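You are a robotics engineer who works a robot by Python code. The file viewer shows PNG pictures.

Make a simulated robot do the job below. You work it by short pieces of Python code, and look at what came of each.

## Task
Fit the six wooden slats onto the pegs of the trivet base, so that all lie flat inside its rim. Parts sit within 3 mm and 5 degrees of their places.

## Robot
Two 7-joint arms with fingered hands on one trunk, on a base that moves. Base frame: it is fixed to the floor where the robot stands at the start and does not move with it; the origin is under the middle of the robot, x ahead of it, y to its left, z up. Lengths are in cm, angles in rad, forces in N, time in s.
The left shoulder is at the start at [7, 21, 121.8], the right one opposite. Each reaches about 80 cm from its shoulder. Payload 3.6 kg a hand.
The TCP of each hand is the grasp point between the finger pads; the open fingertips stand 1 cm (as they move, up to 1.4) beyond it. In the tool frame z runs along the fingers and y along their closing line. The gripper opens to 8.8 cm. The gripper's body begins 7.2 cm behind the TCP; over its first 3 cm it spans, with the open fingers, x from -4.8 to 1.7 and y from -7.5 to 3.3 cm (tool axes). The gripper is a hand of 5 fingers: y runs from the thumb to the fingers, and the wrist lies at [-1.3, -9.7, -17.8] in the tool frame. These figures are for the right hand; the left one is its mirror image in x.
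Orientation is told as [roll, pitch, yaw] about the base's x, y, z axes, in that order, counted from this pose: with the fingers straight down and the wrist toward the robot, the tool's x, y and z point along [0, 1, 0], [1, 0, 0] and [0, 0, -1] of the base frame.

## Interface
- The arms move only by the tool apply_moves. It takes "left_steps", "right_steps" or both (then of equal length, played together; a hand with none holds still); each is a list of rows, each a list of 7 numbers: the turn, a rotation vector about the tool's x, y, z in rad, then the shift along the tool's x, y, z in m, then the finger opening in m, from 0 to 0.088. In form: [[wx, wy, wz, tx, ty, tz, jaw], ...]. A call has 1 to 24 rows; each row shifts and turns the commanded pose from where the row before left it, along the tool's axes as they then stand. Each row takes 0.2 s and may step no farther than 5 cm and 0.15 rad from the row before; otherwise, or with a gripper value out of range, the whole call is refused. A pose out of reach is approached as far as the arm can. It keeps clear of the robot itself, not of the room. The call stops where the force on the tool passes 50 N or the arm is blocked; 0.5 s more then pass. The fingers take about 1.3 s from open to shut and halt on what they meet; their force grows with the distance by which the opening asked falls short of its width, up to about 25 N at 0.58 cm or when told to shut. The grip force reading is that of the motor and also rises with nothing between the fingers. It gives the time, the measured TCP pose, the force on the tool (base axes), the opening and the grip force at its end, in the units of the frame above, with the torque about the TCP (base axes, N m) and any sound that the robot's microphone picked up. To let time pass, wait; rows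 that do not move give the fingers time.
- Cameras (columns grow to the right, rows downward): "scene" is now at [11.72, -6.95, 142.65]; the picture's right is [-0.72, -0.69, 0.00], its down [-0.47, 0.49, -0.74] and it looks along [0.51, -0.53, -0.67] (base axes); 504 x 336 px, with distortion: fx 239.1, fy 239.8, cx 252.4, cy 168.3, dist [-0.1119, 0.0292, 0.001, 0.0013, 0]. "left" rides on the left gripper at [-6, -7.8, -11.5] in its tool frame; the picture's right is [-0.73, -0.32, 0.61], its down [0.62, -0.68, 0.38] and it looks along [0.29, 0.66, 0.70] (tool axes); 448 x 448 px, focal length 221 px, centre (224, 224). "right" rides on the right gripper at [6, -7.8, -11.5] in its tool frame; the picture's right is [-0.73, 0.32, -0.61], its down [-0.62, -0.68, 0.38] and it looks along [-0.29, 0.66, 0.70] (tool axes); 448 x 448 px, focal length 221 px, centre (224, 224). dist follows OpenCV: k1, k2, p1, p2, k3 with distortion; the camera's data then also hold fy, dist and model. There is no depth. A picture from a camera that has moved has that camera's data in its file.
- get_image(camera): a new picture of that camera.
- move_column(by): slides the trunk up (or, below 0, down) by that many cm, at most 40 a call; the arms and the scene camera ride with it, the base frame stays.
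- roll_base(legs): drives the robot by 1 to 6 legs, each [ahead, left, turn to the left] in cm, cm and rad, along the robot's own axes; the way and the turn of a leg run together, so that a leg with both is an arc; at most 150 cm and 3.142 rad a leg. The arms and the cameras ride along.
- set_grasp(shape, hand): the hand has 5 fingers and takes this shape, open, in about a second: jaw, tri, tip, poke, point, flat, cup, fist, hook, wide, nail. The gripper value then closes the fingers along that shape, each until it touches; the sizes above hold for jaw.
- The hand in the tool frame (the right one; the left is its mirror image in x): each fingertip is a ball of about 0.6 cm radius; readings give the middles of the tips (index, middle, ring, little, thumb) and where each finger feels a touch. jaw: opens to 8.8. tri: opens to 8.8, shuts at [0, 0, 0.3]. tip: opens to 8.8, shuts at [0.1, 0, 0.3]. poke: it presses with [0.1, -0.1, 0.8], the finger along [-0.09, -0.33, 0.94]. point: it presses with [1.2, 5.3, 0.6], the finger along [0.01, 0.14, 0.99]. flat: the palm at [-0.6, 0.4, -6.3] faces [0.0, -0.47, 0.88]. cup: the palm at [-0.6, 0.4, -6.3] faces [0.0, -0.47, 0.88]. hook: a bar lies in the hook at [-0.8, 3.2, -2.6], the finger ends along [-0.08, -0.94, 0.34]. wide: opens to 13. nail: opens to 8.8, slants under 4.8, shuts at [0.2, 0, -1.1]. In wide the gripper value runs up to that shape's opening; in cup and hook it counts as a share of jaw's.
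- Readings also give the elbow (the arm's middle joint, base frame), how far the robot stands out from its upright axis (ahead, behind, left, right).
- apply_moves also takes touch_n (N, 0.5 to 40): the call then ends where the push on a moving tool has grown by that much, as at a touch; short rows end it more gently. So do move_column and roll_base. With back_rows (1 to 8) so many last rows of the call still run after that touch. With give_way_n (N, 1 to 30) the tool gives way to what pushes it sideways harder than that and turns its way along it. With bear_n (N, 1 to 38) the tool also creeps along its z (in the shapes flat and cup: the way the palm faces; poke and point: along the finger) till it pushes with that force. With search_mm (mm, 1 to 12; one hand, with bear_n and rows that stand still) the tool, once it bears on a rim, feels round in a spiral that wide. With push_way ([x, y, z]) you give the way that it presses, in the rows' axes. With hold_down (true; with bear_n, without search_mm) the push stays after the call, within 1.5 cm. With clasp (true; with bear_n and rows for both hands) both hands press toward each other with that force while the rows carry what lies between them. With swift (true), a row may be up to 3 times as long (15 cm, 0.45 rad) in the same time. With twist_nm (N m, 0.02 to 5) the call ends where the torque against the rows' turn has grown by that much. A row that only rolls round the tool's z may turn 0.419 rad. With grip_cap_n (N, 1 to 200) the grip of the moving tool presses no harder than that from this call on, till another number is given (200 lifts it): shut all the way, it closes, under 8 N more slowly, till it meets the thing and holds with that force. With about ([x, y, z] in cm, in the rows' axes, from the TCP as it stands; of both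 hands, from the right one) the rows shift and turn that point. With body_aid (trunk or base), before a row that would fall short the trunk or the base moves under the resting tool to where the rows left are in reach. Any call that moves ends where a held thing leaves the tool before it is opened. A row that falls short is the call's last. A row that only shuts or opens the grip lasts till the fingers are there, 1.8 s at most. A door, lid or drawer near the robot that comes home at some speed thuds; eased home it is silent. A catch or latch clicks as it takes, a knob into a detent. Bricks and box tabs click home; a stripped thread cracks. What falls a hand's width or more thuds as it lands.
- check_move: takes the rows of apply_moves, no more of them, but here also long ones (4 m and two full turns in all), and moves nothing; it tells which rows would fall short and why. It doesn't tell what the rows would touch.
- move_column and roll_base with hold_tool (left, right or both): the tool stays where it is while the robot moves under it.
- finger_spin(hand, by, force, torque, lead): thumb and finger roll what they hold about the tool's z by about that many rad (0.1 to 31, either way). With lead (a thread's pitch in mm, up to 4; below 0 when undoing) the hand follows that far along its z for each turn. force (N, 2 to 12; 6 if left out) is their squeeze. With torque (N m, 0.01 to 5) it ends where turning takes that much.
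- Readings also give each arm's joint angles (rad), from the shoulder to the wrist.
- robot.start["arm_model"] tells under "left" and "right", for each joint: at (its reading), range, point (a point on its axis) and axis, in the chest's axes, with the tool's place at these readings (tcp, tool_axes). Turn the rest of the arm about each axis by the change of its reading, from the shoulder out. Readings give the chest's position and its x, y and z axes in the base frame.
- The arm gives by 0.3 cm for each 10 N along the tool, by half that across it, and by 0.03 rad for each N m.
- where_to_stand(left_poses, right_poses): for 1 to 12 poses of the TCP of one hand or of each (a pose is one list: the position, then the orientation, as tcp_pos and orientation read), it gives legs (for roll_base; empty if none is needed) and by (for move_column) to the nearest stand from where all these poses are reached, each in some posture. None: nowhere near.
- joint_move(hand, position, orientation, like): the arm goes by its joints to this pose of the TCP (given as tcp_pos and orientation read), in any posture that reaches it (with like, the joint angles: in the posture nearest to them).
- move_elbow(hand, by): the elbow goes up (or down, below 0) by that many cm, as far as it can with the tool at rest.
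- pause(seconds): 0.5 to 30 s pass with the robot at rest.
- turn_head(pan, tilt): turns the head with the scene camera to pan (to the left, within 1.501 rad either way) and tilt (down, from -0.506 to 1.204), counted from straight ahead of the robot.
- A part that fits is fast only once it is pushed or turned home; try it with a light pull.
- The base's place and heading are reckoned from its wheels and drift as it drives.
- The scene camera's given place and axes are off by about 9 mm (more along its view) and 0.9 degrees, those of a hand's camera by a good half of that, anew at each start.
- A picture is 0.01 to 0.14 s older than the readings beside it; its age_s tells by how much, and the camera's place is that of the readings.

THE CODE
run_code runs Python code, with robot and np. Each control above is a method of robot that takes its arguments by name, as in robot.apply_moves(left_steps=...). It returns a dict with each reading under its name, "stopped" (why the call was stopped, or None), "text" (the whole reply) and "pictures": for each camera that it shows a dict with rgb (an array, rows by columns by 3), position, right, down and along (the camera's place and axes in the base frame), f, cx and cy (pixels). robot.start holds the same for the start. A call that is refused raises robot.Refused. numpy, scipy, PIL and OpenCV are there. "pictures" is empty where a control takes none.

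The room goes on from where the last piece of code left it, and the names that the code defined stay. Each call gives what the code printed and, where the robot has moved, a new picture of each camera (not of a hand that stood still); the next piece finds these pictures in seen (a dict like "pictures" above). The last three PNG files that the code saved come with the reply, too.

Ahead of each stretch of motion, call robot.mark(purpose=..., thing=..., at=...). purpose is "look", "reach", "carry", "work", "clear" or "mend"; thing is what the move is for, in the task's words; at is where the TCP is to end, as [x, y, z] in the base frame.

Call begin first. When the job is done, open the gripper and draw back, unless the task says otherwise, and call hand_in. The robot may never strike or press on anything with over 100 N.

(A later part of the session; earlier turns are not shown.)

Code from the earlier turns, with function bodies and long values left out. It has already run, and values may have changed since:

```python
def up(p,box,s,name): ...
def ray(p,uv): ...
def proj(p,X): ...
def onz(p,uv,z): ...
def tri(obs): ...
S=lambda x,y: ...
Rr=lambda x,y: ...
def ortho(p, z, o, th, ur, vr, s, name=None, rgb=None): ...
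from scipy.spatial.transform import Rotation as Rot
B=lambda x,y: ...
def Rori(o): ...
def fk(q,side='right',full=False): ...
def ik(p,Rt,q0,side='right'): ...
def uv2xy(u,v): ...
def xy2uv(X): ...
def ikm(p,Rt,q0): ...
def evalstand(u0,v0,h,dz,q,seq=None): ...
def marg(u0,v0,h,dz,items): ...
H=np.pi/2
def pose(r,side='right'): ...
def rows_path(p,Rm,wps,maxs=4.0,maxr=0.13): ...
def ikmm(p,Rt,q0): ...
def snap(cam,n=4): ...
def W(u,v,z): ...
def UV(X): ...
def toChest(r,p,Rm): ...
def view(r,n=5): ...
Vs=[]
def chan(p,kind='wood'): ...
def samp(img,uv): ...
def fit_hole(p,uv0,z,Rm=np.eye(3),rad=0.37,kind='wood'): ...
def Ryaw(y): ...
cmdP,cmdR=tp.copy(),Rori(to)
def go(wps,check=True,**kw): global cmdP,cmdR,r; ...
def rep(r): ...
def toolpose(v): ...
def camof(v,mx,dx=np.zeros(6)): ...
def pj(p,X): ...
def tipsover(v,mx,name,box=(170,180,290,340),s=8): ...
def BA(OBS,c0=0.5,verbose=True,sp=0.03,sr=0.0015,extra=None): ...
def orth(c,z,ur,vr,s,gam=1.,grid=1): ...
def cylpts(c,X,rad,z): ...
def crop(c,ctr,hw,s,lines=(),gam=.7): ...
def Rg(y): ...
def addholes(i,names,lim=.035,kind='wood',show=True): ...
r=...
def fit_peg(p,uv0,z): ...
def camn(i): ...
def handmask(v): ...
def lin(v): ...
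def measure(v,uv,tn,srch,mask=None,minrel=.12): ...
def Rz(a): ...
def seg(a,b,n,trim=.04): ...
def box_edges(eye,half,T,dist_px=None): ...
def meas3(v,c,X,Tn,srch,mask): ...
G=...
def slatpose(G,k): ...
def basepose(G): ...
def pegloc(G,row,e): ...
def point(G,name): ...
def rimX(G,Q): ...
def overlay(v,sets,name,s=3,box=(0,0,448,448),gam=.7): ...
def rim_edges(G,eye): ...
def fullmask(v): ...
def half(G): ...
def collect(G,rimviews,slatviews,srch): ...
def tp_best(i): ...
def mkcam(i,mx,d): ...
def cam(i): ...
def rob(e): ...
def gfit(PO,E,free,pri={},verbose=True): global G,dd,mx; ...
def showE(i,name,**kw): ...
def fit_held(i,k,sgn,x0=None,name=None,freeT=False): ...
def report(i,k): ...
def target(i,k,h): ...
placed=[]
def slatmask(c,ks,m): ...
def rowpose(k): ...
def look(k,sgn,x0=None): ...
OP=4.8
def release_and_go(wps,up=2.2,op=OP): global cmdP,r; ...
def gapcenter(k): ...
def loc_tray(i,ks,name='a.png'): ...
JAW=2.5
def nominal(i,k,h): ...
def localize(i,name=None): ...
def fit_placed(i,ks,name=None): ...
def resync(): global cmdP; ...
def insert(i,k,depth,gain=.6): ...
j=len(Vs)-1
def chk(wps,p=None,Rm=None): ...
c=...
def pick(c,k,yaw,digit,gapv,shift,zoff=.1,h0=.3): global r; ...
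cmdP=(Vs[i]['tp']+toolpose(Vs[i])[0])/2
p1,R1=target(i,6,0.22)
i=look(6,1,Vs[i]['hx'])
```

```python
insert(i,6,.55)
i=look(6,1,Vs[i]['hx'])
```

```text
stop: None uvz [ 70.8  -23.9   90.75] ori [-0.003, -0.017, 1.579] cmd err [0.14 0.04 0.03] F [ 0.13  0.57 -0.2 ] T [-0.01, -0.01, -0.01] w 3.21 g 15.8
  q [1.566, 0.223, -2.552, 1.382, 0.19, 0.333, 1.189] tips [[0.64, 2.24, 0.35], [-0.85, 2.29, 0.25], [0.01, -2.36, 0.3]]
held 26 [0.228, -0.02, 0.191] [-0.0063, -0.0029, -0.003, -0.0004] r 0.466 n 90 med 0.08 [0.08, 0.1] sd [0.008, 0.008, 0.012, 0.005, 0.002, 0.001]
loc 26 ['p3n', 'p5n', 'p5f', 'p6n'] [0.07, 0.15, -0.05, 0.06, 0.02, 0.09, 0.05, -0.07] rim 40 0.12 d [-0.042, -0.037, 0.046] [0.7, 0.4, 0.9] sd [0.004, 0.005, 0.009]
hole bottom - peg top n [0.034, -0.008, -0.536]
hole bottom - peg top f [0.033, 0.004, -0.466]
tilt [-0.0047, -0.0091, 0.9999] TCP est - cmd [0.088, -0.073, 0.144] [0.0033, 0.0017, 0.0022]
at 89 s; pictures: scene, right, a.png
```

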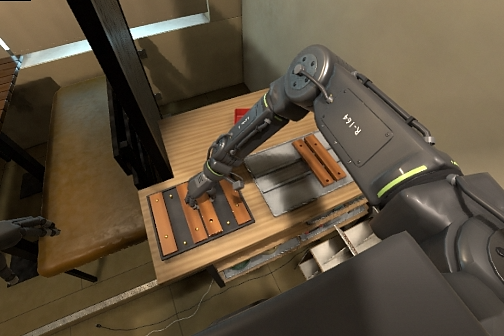

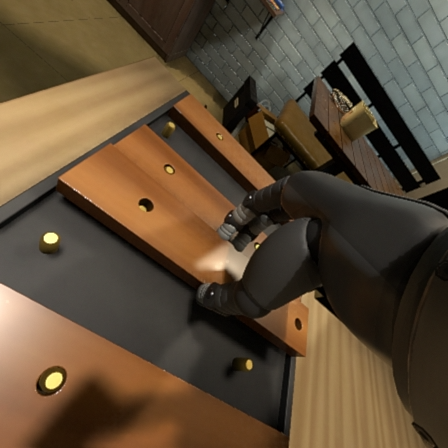

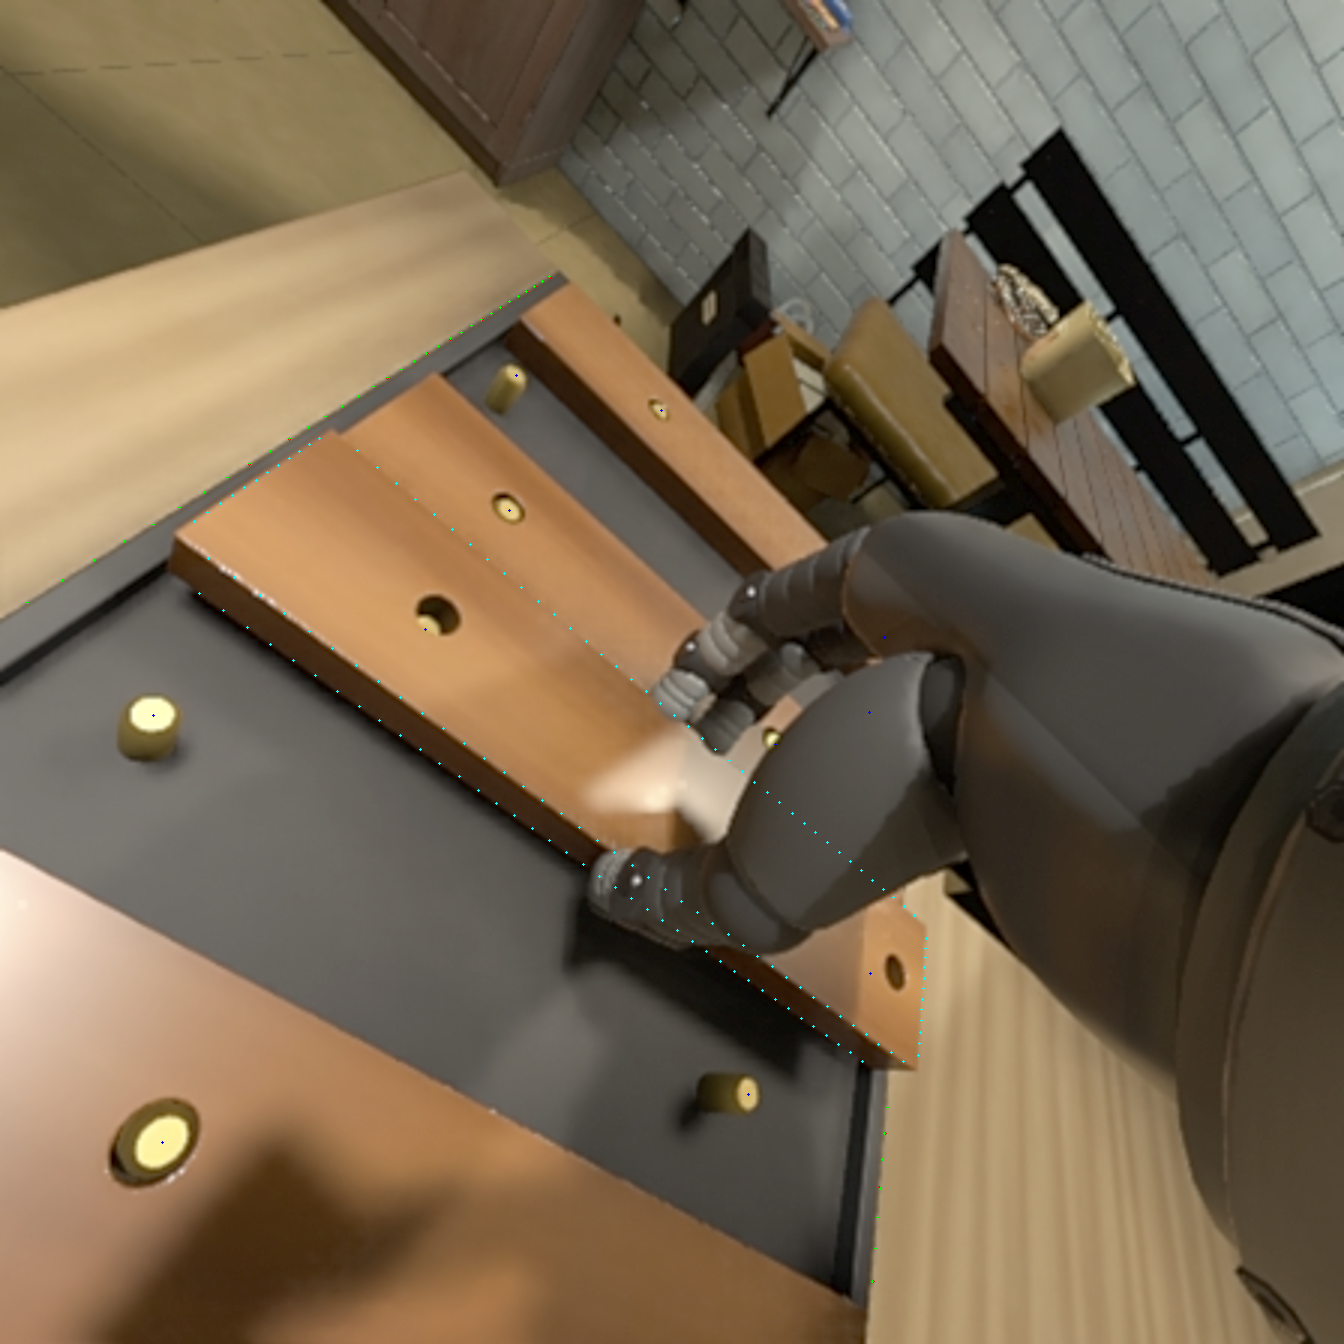

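```python
def let_go(k,name,others=()):
    global j
    placed.append(k);resync()
    robot.mark(purpose='clear',thing=name,at=[float(a) for a in cmdP+[0,0,3.5]])
    q0=UV(cmdP)[0]
    go([(cmdP+[0,0,.08],cmdR,OP,1),(cmdP+[0,0,1.6],cmdR,OP,1),(W(q0[0],q0[1]-1.5,q0[2]+3.5),cmdR,OP,1)],check=False)
    Vs.append(view(r));j=len(Vs)-1;localize(j);fit_placed(j,[k,*others],'b.png');resync()
let_go(6,'sixth wooden slat',[1,3])
```

```text
stop: None uvz [ 70.89 -25.75  94.17] ori [-0.004, -0.017, 1.58] cmd err [ 0.14 -0.24 -0.2 ] F [ 0.16 -0.16  0.2 ] T [0.0, 0.02, 0.0] w 4.83 g 0.0
  q [1.667, 0.288, -2.557, 1.492, 0.124, 0.335, 1.257] tips [[0.74, 3.01, 0.3], [-0.78, 3.0, 0.35], [0.11, -3.11, 0.37]]
loc 27 ['p4n', 'p5n', 'p5f', 'p6n', 'p6f'] [-0.02, 0.02, 0.01, -0.04, -0.05, 0.09, 0.01, 0.01, 0.02, 0.08] rim 57 0.06 d [-0.005, 0.05, 0.059] [0.4, -0.1, -0.5] sd [0.007, 0.007, 0.01]
slat 6 row 4 off [0.02, -0.04, 0.04] deg [-0.5, -0.5, -0.3] n 95 med 0.07
slat 1 row 3 off [-0.04, 0.02, 0.08] deg [-0.3, -0.2, -0.1] n 83 med 0.04
slat 3 row 6 off [-0.04, -0.01, -0.06] deg [-0.0, -1.3, 0.0] n 108 med 0.20
at 91 s; pictures: scene, right, b.png
```

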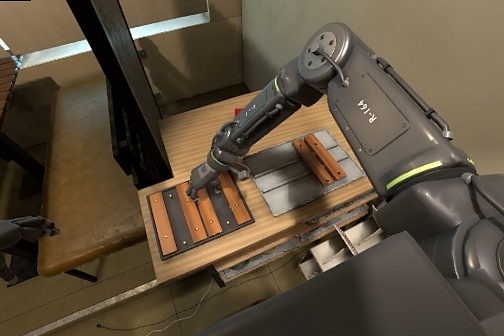

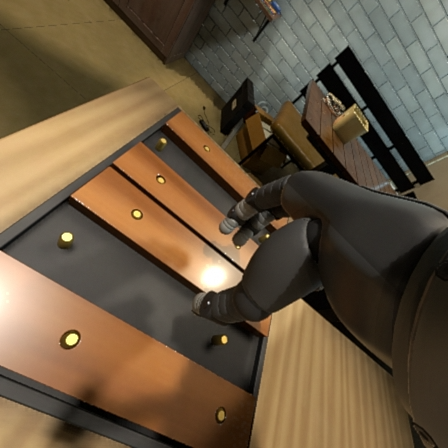

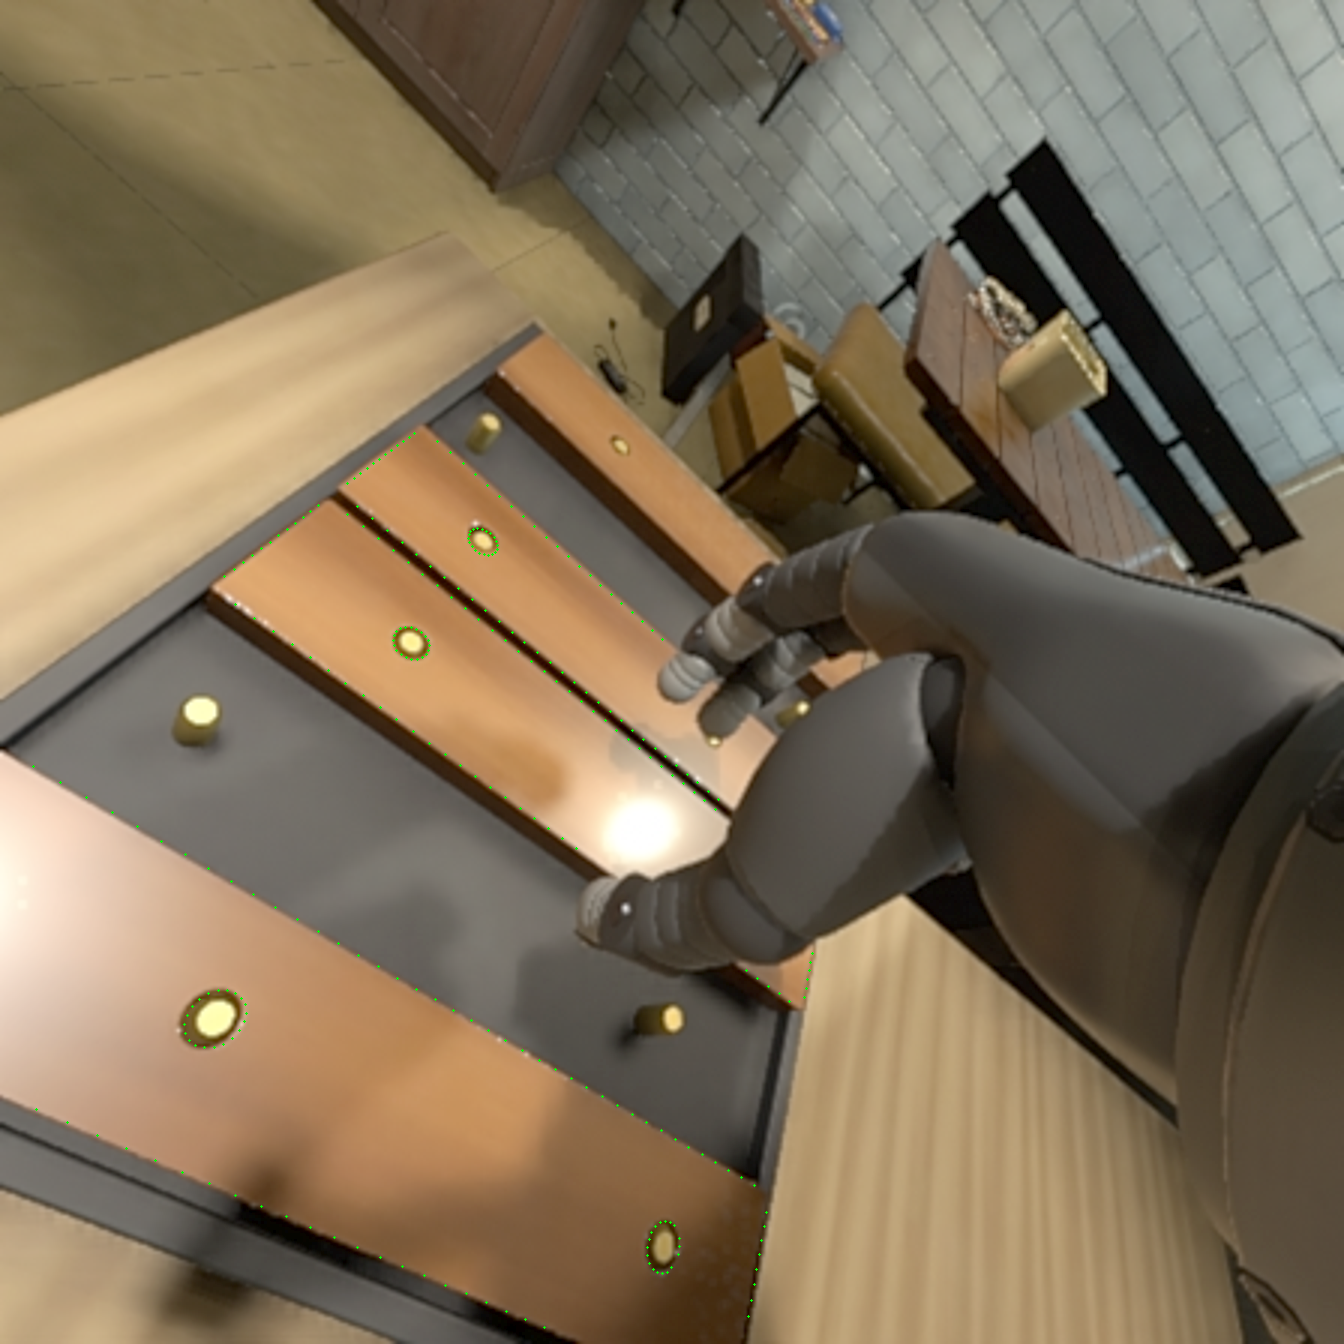

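```python
hv=gapcenter(4)-3.0
robot.mark(purpose='reach',thing='fifth wooden slat',at=[float(a) for a in W(G['u5'],hv,90.8)])
if go([(W(70.9,-35,95),Rg(H+.015),OP),(W(G['u5'],hv+5,94.6),Rg(H+G['y5']),OP),(W(G['u5'],hv+.2,92.9),Rg(H+G['y5']),OP,2)],maxs=4.5):
    Vs.append(view(r));c=loc_tray(len(Vs)-1,[5,4]);print(gapcenter(4),G['v4']-G['v5']-4)
```

```text
stop: None uvz [ 71.19 -66.94  92.95] ori [-0.002, -0.013, 1.586] cmd err [-0.06  0.39  0.05] F [ 0.03 -0.1   0.  ] T [0.02, 0.01, -0.01] w 4.83 g 0.0
  q [1.22, 0.757, -2.363, 0.396, -0.08, 1.407, 0.787] tips [[0.74, 3.01, 0.3], [-0.78, 3.0, 0.35], [0.11, -3.11, 0.37]]
d [-0.1  -0.03 -0.03] [ 1.5  1.2 -0.1] {5: [0.026, -0.013, -0.001], 4: [-0.0, 0.042, 0.001]} [(95, 0.15), (76, 0.09)]
TCP [ 71.05 -66.98  92.9 ] est-cmd [-0.2   0.34  0.  ] [-0.0022, 0.0005, -0.0062] tips [[70.27, -63.98, 92.64], [71.79, -63.96, 92.59], [70.98, -70.09, 92.49]]
-64.51044674844496 1.192066248688242
at 95 s; pictures: scene, right, a.png
```

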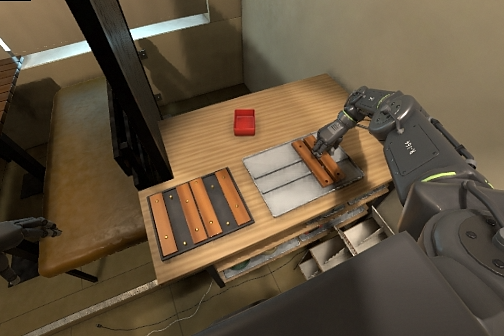

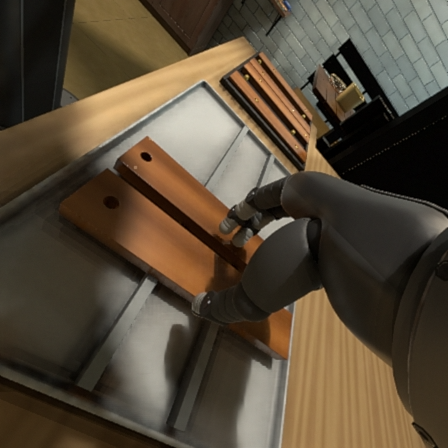

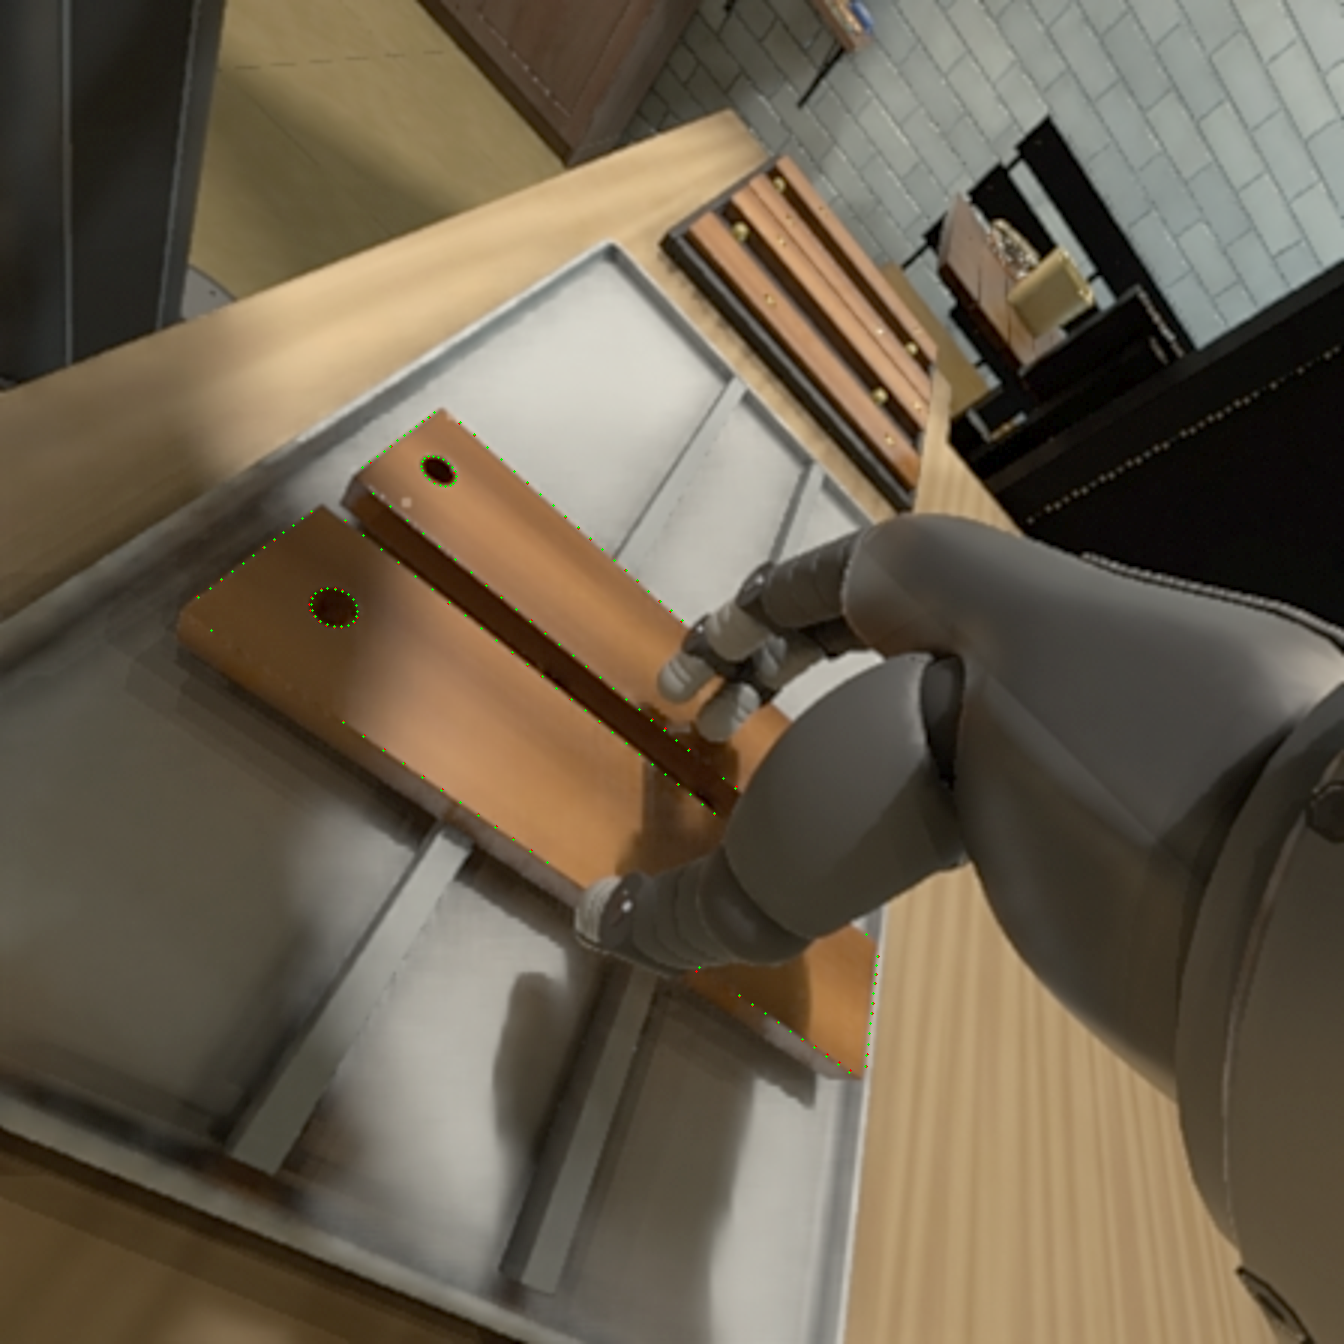

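```python
off=cmdP-c['T'];Rt=Rg(H+G['y5']);R1=Rt@c['RT'].T@cmdR
v0=gapcenter(4)-3.01
wps=[(W(G['u5'],v0,91.8)+off,R1,OP,1),(W(G['u5'],v0,91.3)+off,R1,OP,1),(W(G['u5'],v0-.4,90.8)+off,R1,OP,2),(W(G['u5'],v0-.4,93.2)+off,R1,OP,2)]
print(chk(wps));print(r['chest position'],r['trunk travel left (down, up)'],r['right_elbow'])
for dz in(0,-3,-6,-9):
    rr={'chest axes':r['chest axes'],'chest position':np.array(r['chest position'])+[0,0,dz]}
    print(dz,ikmm(*toChest(rr,W(G['u5'],v0-.4,90.8),Rt),np.array(r['right_joint angles'])))
```

```text
right hand would fall short: row 1, 4 (row 1: joint 6 at its end (1 is at the shoulder); short by 1.4 cm and 0.017 rad; the last pose is in reach with the trunk moved by -5.0 cm; with body_aid the robot looks for a place from which the rows are in reach)
[15.9, -27.38, 134.97] [-88.4, 5.6] [30.02, -74.77, 124.64]
0 (array([ 1.12,  0.65, -2.81,  0.19,  0.43,  1.46,  0.7 ]), -9)
-3 (array([ 1.17,  0.67, -2.71,  0.19,  0.3 ,  1.53,  0.73]), -9)
-6 (array([ 1.38,  0.8 , -2.55,  0.52,  0.  ,  1.41,  0.79]), np.float64(0.0026781698605665943))
-9 (array([ 1.52,  0.88, -2.53,  0.68, -0.12,  1.37,  0.85]), np.float64(0.04033770945980117))
at 95 s; pictures: scene
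```

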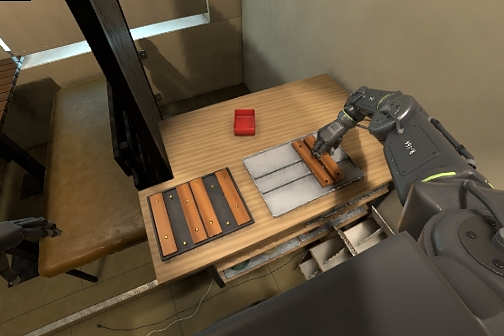

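```python
for dz in(-11,-14):
    rr={'chest axes':r['chest axes'],'chest position':np.array(r['chest position'])+[0,0,dz]}
    print(dz,ikmm(*toChest(rr,W(G['u5'],v0-.4,90.8),Rt),np.array([1.52,.88,-2.53,.68,-.12,1.37,.85])),ikmm(*toChest(rr,W(G['u5'],v0-.4,93),Rt),np.array([1.52,.88,-2.53,.68,-.12,1.37,.85]))[1])
r=robot.move_column(by=-11,hold_tool='right');rep(r);print(r['left_tcp_pos'],r['left_force'],r['chest position'])
Vs.append(view(r));c=loc_tray(len(Vs)-1,[5,4]);resync()
Roff=Rot.from_rotvec([-0.005,0,0]).as_matrix()
off=cmdP-c['T'];Rt=Rg(H+G['y5']);R1=Rt@c['RT'].T@cmdR
wps=[(W(G['u5'],v0,91.8)+off,R1,OP,1),(W(G['u5'],v0,91.3)+off,R1,OP,1),(W(G['u5'],v0-.4,90.8)+off,R1,OP,2),(W(G['u5'],v0,93.)+off,R1,OP,2)]
print(chk(wps))
```

```text
-11 (array([ 1.6 ,  0.92, -2.52,  0.75, -0.18,  1.37,  0.9 ]), np.float64(0.04525117985234789)) 0.04021520933383787
-14 (array([ 1.71,  0.96, -2.53,  0.84, -0.25,  1.38,  0.96]), np.float64(0.0363215969617807)) 0.021237786305956165
stop: None uvz [ 71.19 -66.94  92.95] ori [-0.002, -0.013, 1.586] cmd err [-0.06  0.39  0.05] F [ 0.22 -0.03  0.2 ] T [-0.02, 0.02, -0.02] w 4.83 g 0.1
  q [1.22, 0.759, -2.363, 0.396, -0.08, 1.407, 0.787] tips [[0.74, 3.01, 0.3], [-0.78, 3.0, 0.35], [0.11, -3.11, 0.37]]
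[61.14, -10.28, 111.9] [-0.6, 0.2, 0.3] [15.91, -27.37, 134.97]
d [-0.09 -0.02 -0.03] [ 1.6  1.2 -0.1] {5: [0.014, 0.007, -0.0], 4: [0.009, 0.014, 0.001]} [(95, 0.14), (78, 0.08)]
TCP [ 71.06 -66.97  92.91] est-cmd [-0.18  0.36  0.01] [-0.0021, 0.0006, -0.0062] tips [[70.28, -63.96, 92.65], [71.8, -63.95, 92.6], [71.0, -70.07, 92.5]]
right hand would fall short: row 1, 3 (row 1: joint 6 at its end (1 is at the shoulder); short by 0.8 cm and 0.0 rad; the last pose is in reach with the trunk moved by -5.0 cm; with body_aid the robot looks for a place from which the rows are in reach)
at 95 s; pictures: scene, a.png
```

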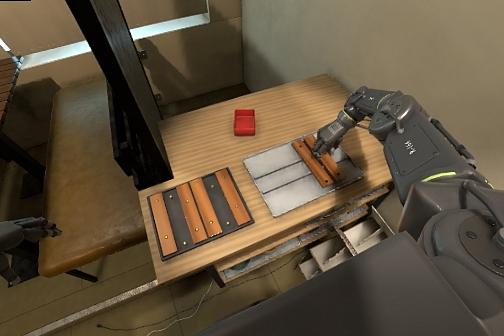

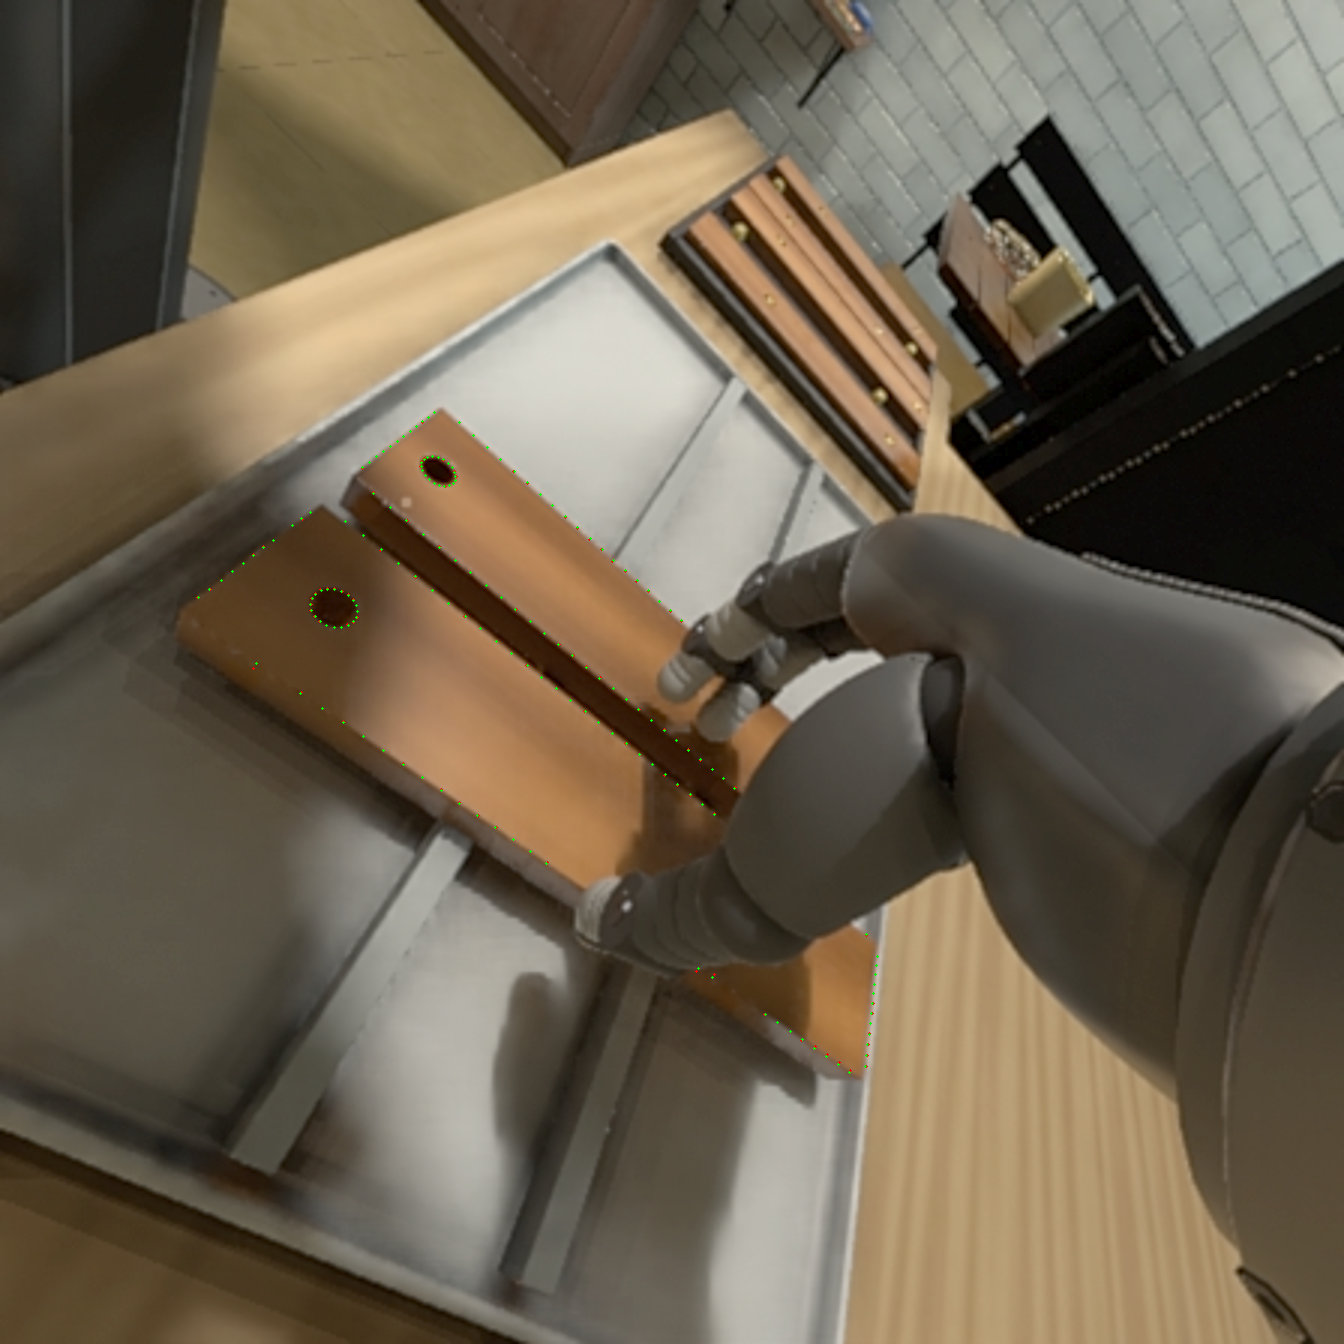

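```python
print(r['text'])
```

```text
time: 95.1
left_tcp_pos: [61.14, -10.28, 111.9]
left_orientation: [0.0, -0.001, -1.117]
left_force: [-0.6, 0.2, 0.3]
left_torque: [-0.02, -0.02, 0.04]
left_gripper_width: 8.77
left_grasp_force: 0.0
left_shape: jaw
left_fingertips: [[-0.49, 4.85, 0.22], [0.91, 4.96, 0.3], [2.34, 5.01, 0.07], [3.57, 4.79, -1.56], [0.01, -4.99, 0.09]]
left_joint angles: [1.871, 1.698, -2.042, 2.269, 1.6, -0.831, -0.284]
left_elbow: [37.94, 20.07, 133.27]
right_tcp_pos: [47.02, -85.66, 92.95]
right_orientation: [-0.002, -0.013, 1.272]
right_force: [0.2, -0.1, 0.2]
right_torque: [-0.02, 0.02, -0.02]
right_gripper_width: 4.83
right_grasp_force: 0.1
right_shape: tri
right_fingertips: [[0.74, 3.01, 0.3], [-0.78, 3.0, 0.35], [-2.17, -0.64, -4.67], [-2.95, -0.75, -5.23], [0.11, -3.11, 0.37]]
right_joint angles: [1.22, 0.759, -2.363, 0.396, -0.08, 1.407, 0.787]
right_elbow: [30.02, -74.77, 124.64]
right hand out of reach, approached as far as the arm can: row 1
trunk travel left (down, up): [-88.4, 5.6]
robot x, y, heading: [15.8, -27.52, -0.32]
stands out: [54.7, 26.7, 58.5, 61.8]
chest position: [15.91, -27.37, 134.97]
chest axes: [[0.9495, -0.3138, -0.0021], [0.3138, 0.9495, 0.0001], [0.002, -0.0007, 1.0]]
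head pan, tilt: [-0.421, 0.948]
at 95 s; pictures: none, as the robot has not moved
```

```python
robot.mark(purpose='mend',thing='fifth wooden slat',at=[float(a) for a in W(G['u5'],v0,92.5)])
go([(cmdP+W(0,1.3,.3),R1,OP,1)],check=False)
r=robot.move_column(by=-10,hold_tool='right');rep(r);print(r['left_tcp_pos'],r['chest position'],'out of reach' in r['text'])
cmdP=np.array(r['right_tcp_pos'])
wps=[(W(G['u5'],v0,92.3),R1,OP,2),(W(G['u5'],v0,91.3),R1,OP,1),(W(G['u5'],v0-.4,90.8),R1,OP,2),(W(G['u5'],v0,93.),R1,OP,2)]
s=chk(wps);print(s)
if 'every row' in s:
    robot.mark(purpose='reach',thing='fifth wooden slat',at=[float(a) for a in W(G['u5'],v0-.4,90.8)])
    go(wps[:1],check=False)
    Vs.append(view(r));c=loc_tray(len(Vs)-1,[5,4]);print(gapcenter(4))
```

```text
stop: None uvz [ 71.14 -65.49  93.32] ori [-0.005, 0.0, 1.593] cmd err [0.08 0.17 0.11] F [0.   0.63 0.9 ] T [-0.02, 0.02, 0.02] w 4.83 g 0.0
  q [1.33, 0.822, -2.398, 0.628, -0.136, 1.274, 0.824] tips [[0.74, 3.01, 0.3], [-0.78, 3.0, 0.35], [0.11, -3.11, 0.37]]
stop: None uvz [ 71.16 -65.5   93.36] ori [-0.007, 0.0, 1.593] cmd err [0.1  0.17 0.15] F [-0.82 -0.06  0.2 ] T [0.0, 0.0, 0.0] w 4.83 g 0.1
  q [1.744, 0.986, -2.527, 0.988, -0.302, 1.251, 1.007] tips [[0.74, 3.01, 0.3], [-0.78, 3.0, 0.35], [0.11, -3.11, 0.37]]
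[61.16, -10.24, 102.0] [15.87, -27.31, 125.02] False
every row is in reach
stop: None uvz [ 71.37 -67.4   92.21] ori [-0.004, -0.004, 1.595] cmd err [ 0.09  0.12 -0.09] F [0.16 0.79 0.  ] T [0.02, 0.01, -0.01] w 4.83 g 0.0
  q [1.632, 0.967, -2.447, 0.841, -0.298, 1.328, 0.958] tips [[0.74, 3.01, 0.3], [-0.78, 3.0, 0.35], [0.11, -3.11, 0.37]]
d [-0.14  0.01  0.03] [1.3 0.7 0.2] {5: [0.014, -0.001, 0.001], 4: [0.021, -0.008, -0.0]} [(99, 0.15), (68, 0.08)]
TCP [ 71.29 -67.45  92.25] est-cmd [ 0.    0.07 -0.05] [-0.0036, -0.0013, -0.0021] tips [[70.48, -64.45, 91.96], [72.0, -64.43, 91.91], [71.25, -70.56, 91.86]]
-64.50447446571337
at 100 s; pictures: scene, right, left, a.png
```

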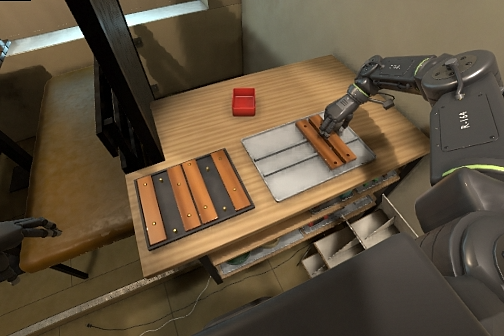

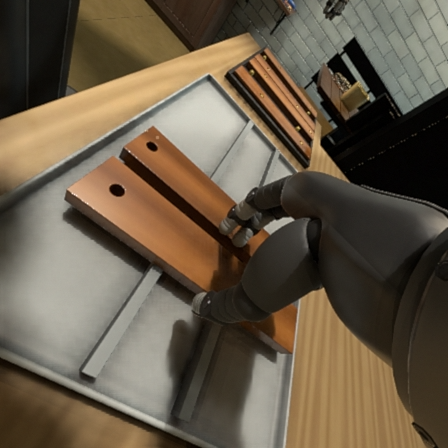

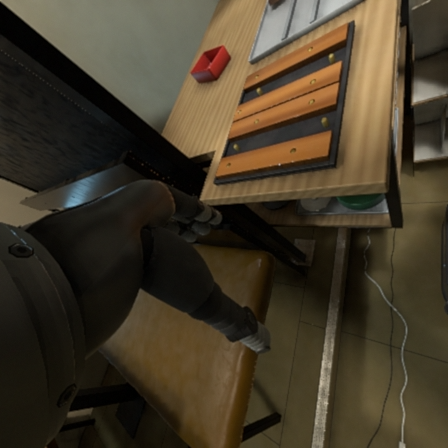

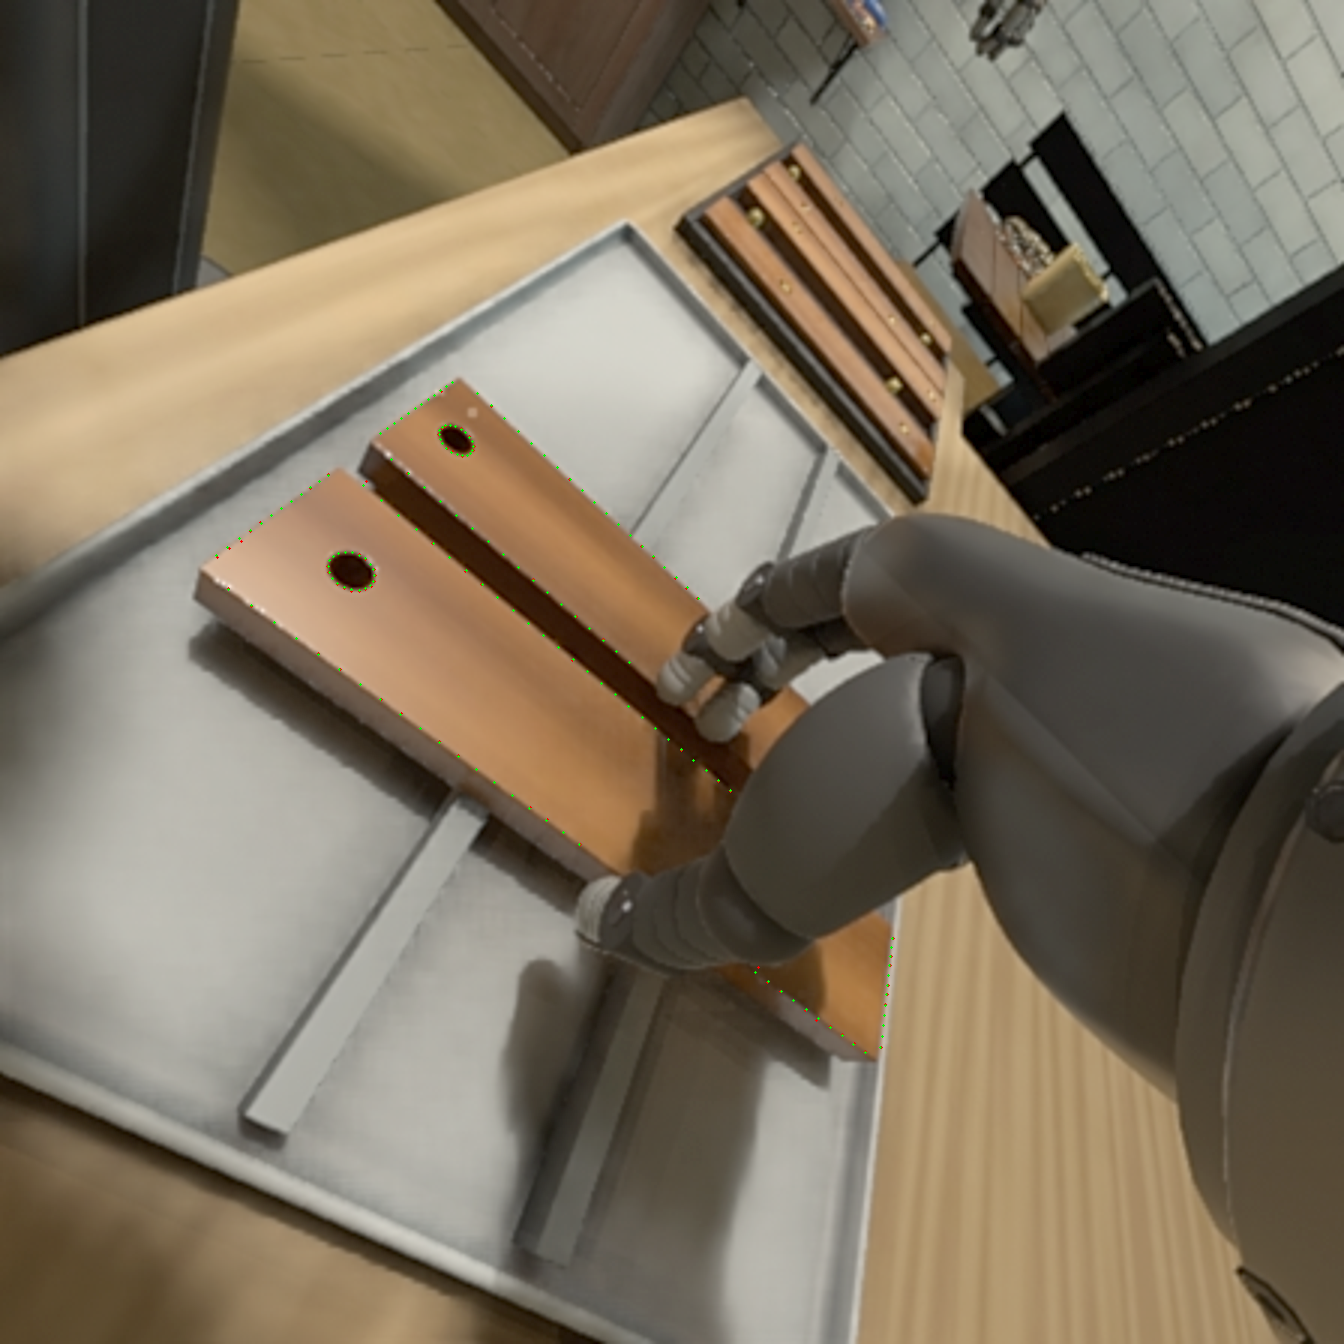

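```python
if pick(c,5,H,'fingers',gapcenter(4),-.38,zoff=.09,h0=.22):
    v=view(r);v['held']=1;Vs.append(v);i=len(Vs)-1;fit_held(i,5,-1,name='a.png')
```

```text
stop: None uvz [ 71.3  -67.88  90.95] ori [-0.003, -0.005, 1.588] cmd err [-0.01  0.08  0.1 ] F [-0.16 -0.47  0.5 ] T [0.02, -0.02, -0.02] w 4.83 g 0.2
  q [1.532, 0.972, -2.313, 0.782, -0.361, 1.349, 0.963] tips [[0.74, 3.01, 0.3], [-0.73, 2.95, 0.3], [0.11, -3.11, 0.37]]
stop: None uvz [ 71.32 -67.88  90.91] ori [-0.001, -0.003, 1.588] cmd err [0.02 0.08 0.06] F [-0.47  0.48 -0.1 ] T [0.01, 0.03, -0.01] w 3.35 g 16.2
  q [1.532, 0.972, -2.313, 0.78, -0.361, 1.349, 0.963] tips [[0.67, 2.27, 0.29], [-0.74, 2.32, 0.28], [0.07, -2.35, 0.24]]
[[0.82, 2.03, 0.31], [-0.75, 1.96, 0.28], None, None, [0.0, -1.94, 0.33]]
held 31 [-0.149, -0.003, 0.12] [0.0066, 0.0049, 0.0072, 0.0001] r 0.474 n 99 med 0.12 [0.07] sd [0.011, 0.014, 0.02, 0.005, 0.003, 0.002]
at 103 s; pictures: scene, right, a.png
```

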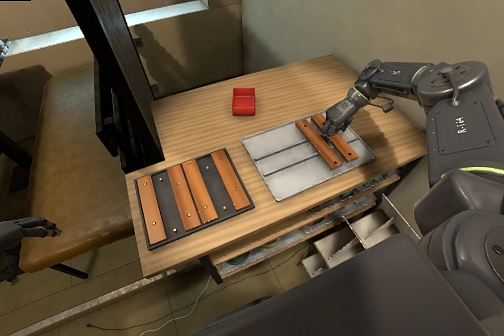

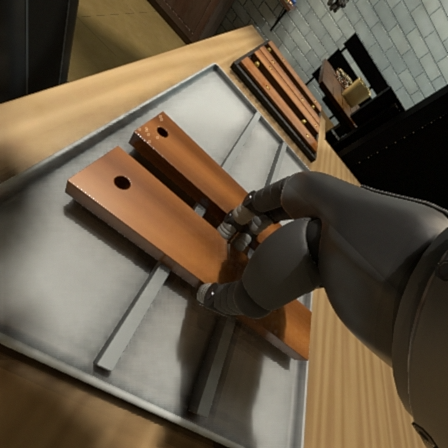

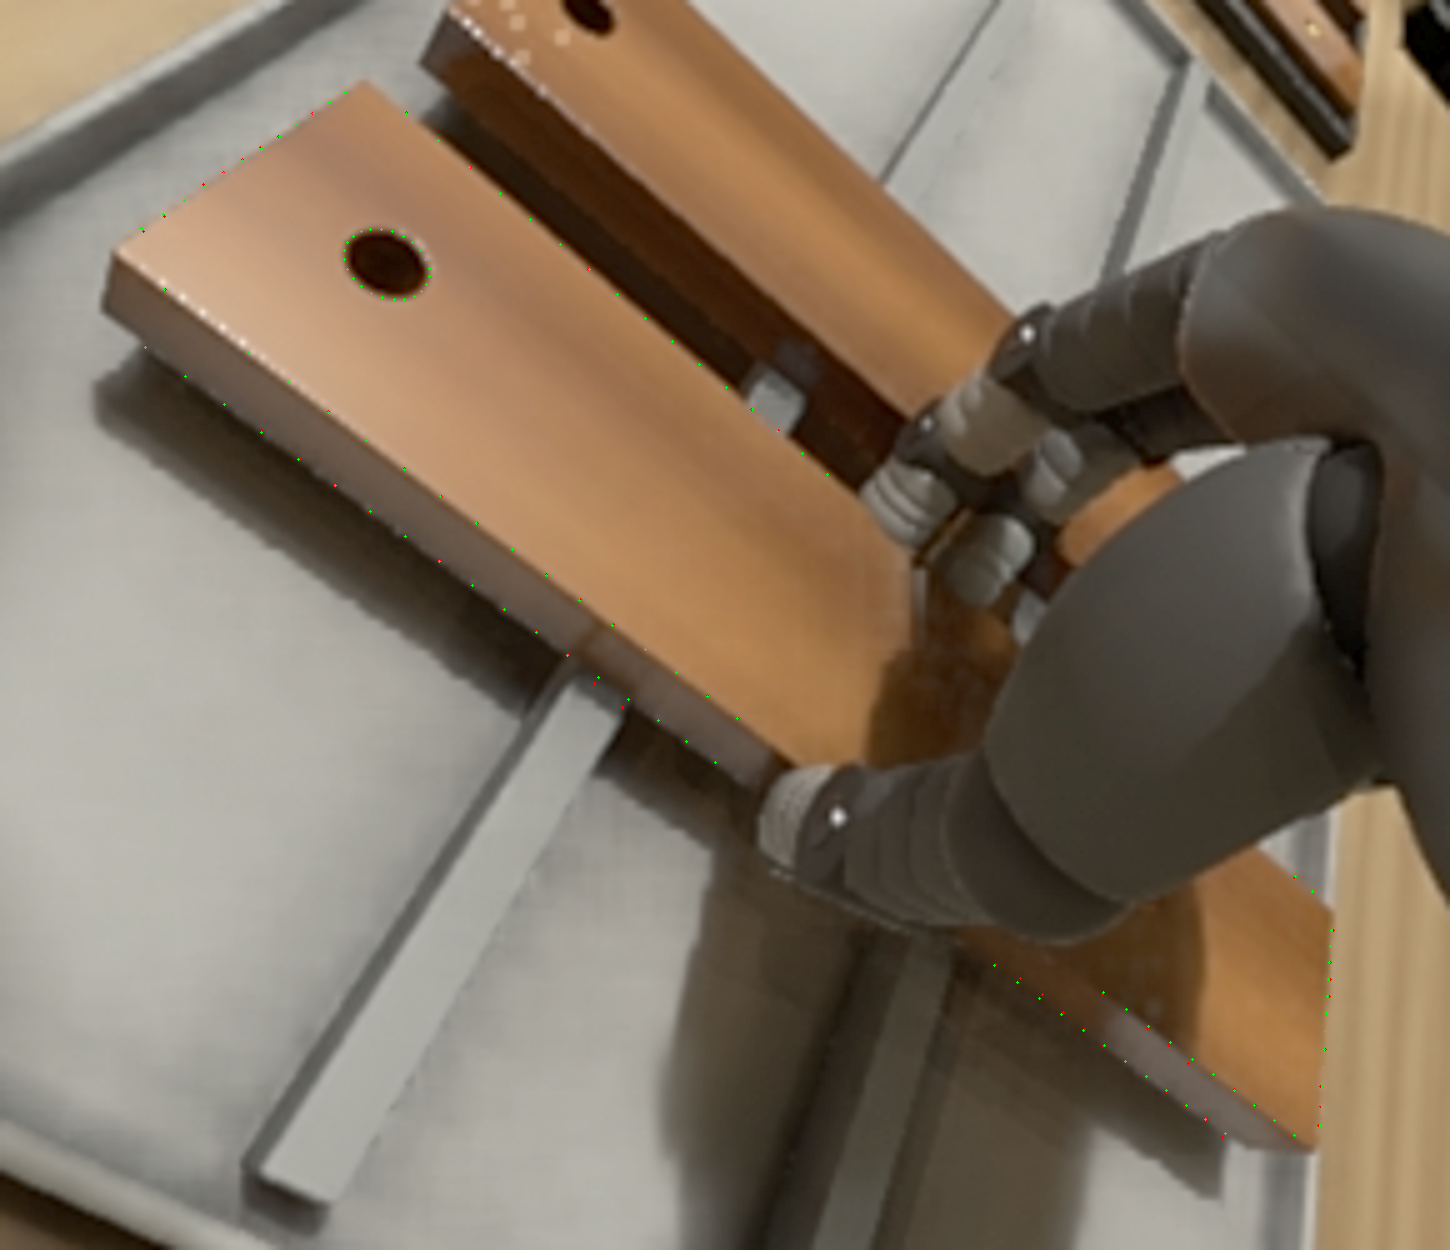

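```python
HELD=np.array([(175,555),(352,425),(962,915),(965,1098),(885,1098),(170,602)])/3
cmdP=(Vs[i]['tp']+toolpose(Vs[i])[0])/2
p1,R1=nominal(i,5,1.3);print(UV(p1));q0=UV(cmdP)[0];q1=UV(p1)[0]
robot.mark(purpose='carry',thing='fifth wooden slat',at=[float(a) for a in p1-[0,0,1.8]])
if go([(cmdP+W(0,.3,2.3),cmdR,JAW,2),(W(q0[0],q0[1]+5,94.5),cmdR,JAW),(W(q1[0],q1[1]-4,94.0),R1,JAW),(p1,R1,JAW,2)]):
    i=look(5,-1,Vs[i]['hx'])
```

```text
[[ 70.39 -28.42  92.6 ]]
stop: None uvz [ 70.61 -28.52  92.18] ori [-0.009, -0.01, 1.587] cmd err [ 0.22 -0.1  -0.42] F [-0.06  0.19  0.  ] T [-0.02, 0.02, 0.01] w 3.3 g 15.7
  q [1.669, 0.616, -2.19, 1.686, -0.869, 0.52, 2.07] tips [[0.67, 2.27, 0.29], [-0.74, 2.32, 0.28], [0.07, -2.35, 0.24]]
held 32 [-0.162, -0.004, 0.153] [0.0061, 0.0164, 0.0067, -0.0002] r 0.471 n 89 med 0.10 [0.06] sd [0.011, 0.013, 0.02, 0.006, 0.003, 0.002]
loc 32 ['p6n', 'p6f'] [0.01, -0.07, 0.02, 0.04] rim 28 0.04 d [-0.074, 0.056, 0.085] [0.0, 0.3, -0.5] sd [0.008, 0.007, 0.013]
hole bottom - peg top f [0.103, -0.055, 0.875]
hole bottom - peg top n [0.103, -0.025, 0.985]
tilt [0.0081, 0.002, 1.0] TCP est - cmd [0.099, -0.039, -0.348] [-0.0034, -0.0026, -0.0028]
at 107 s; pictures: scene, right, a.png
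```

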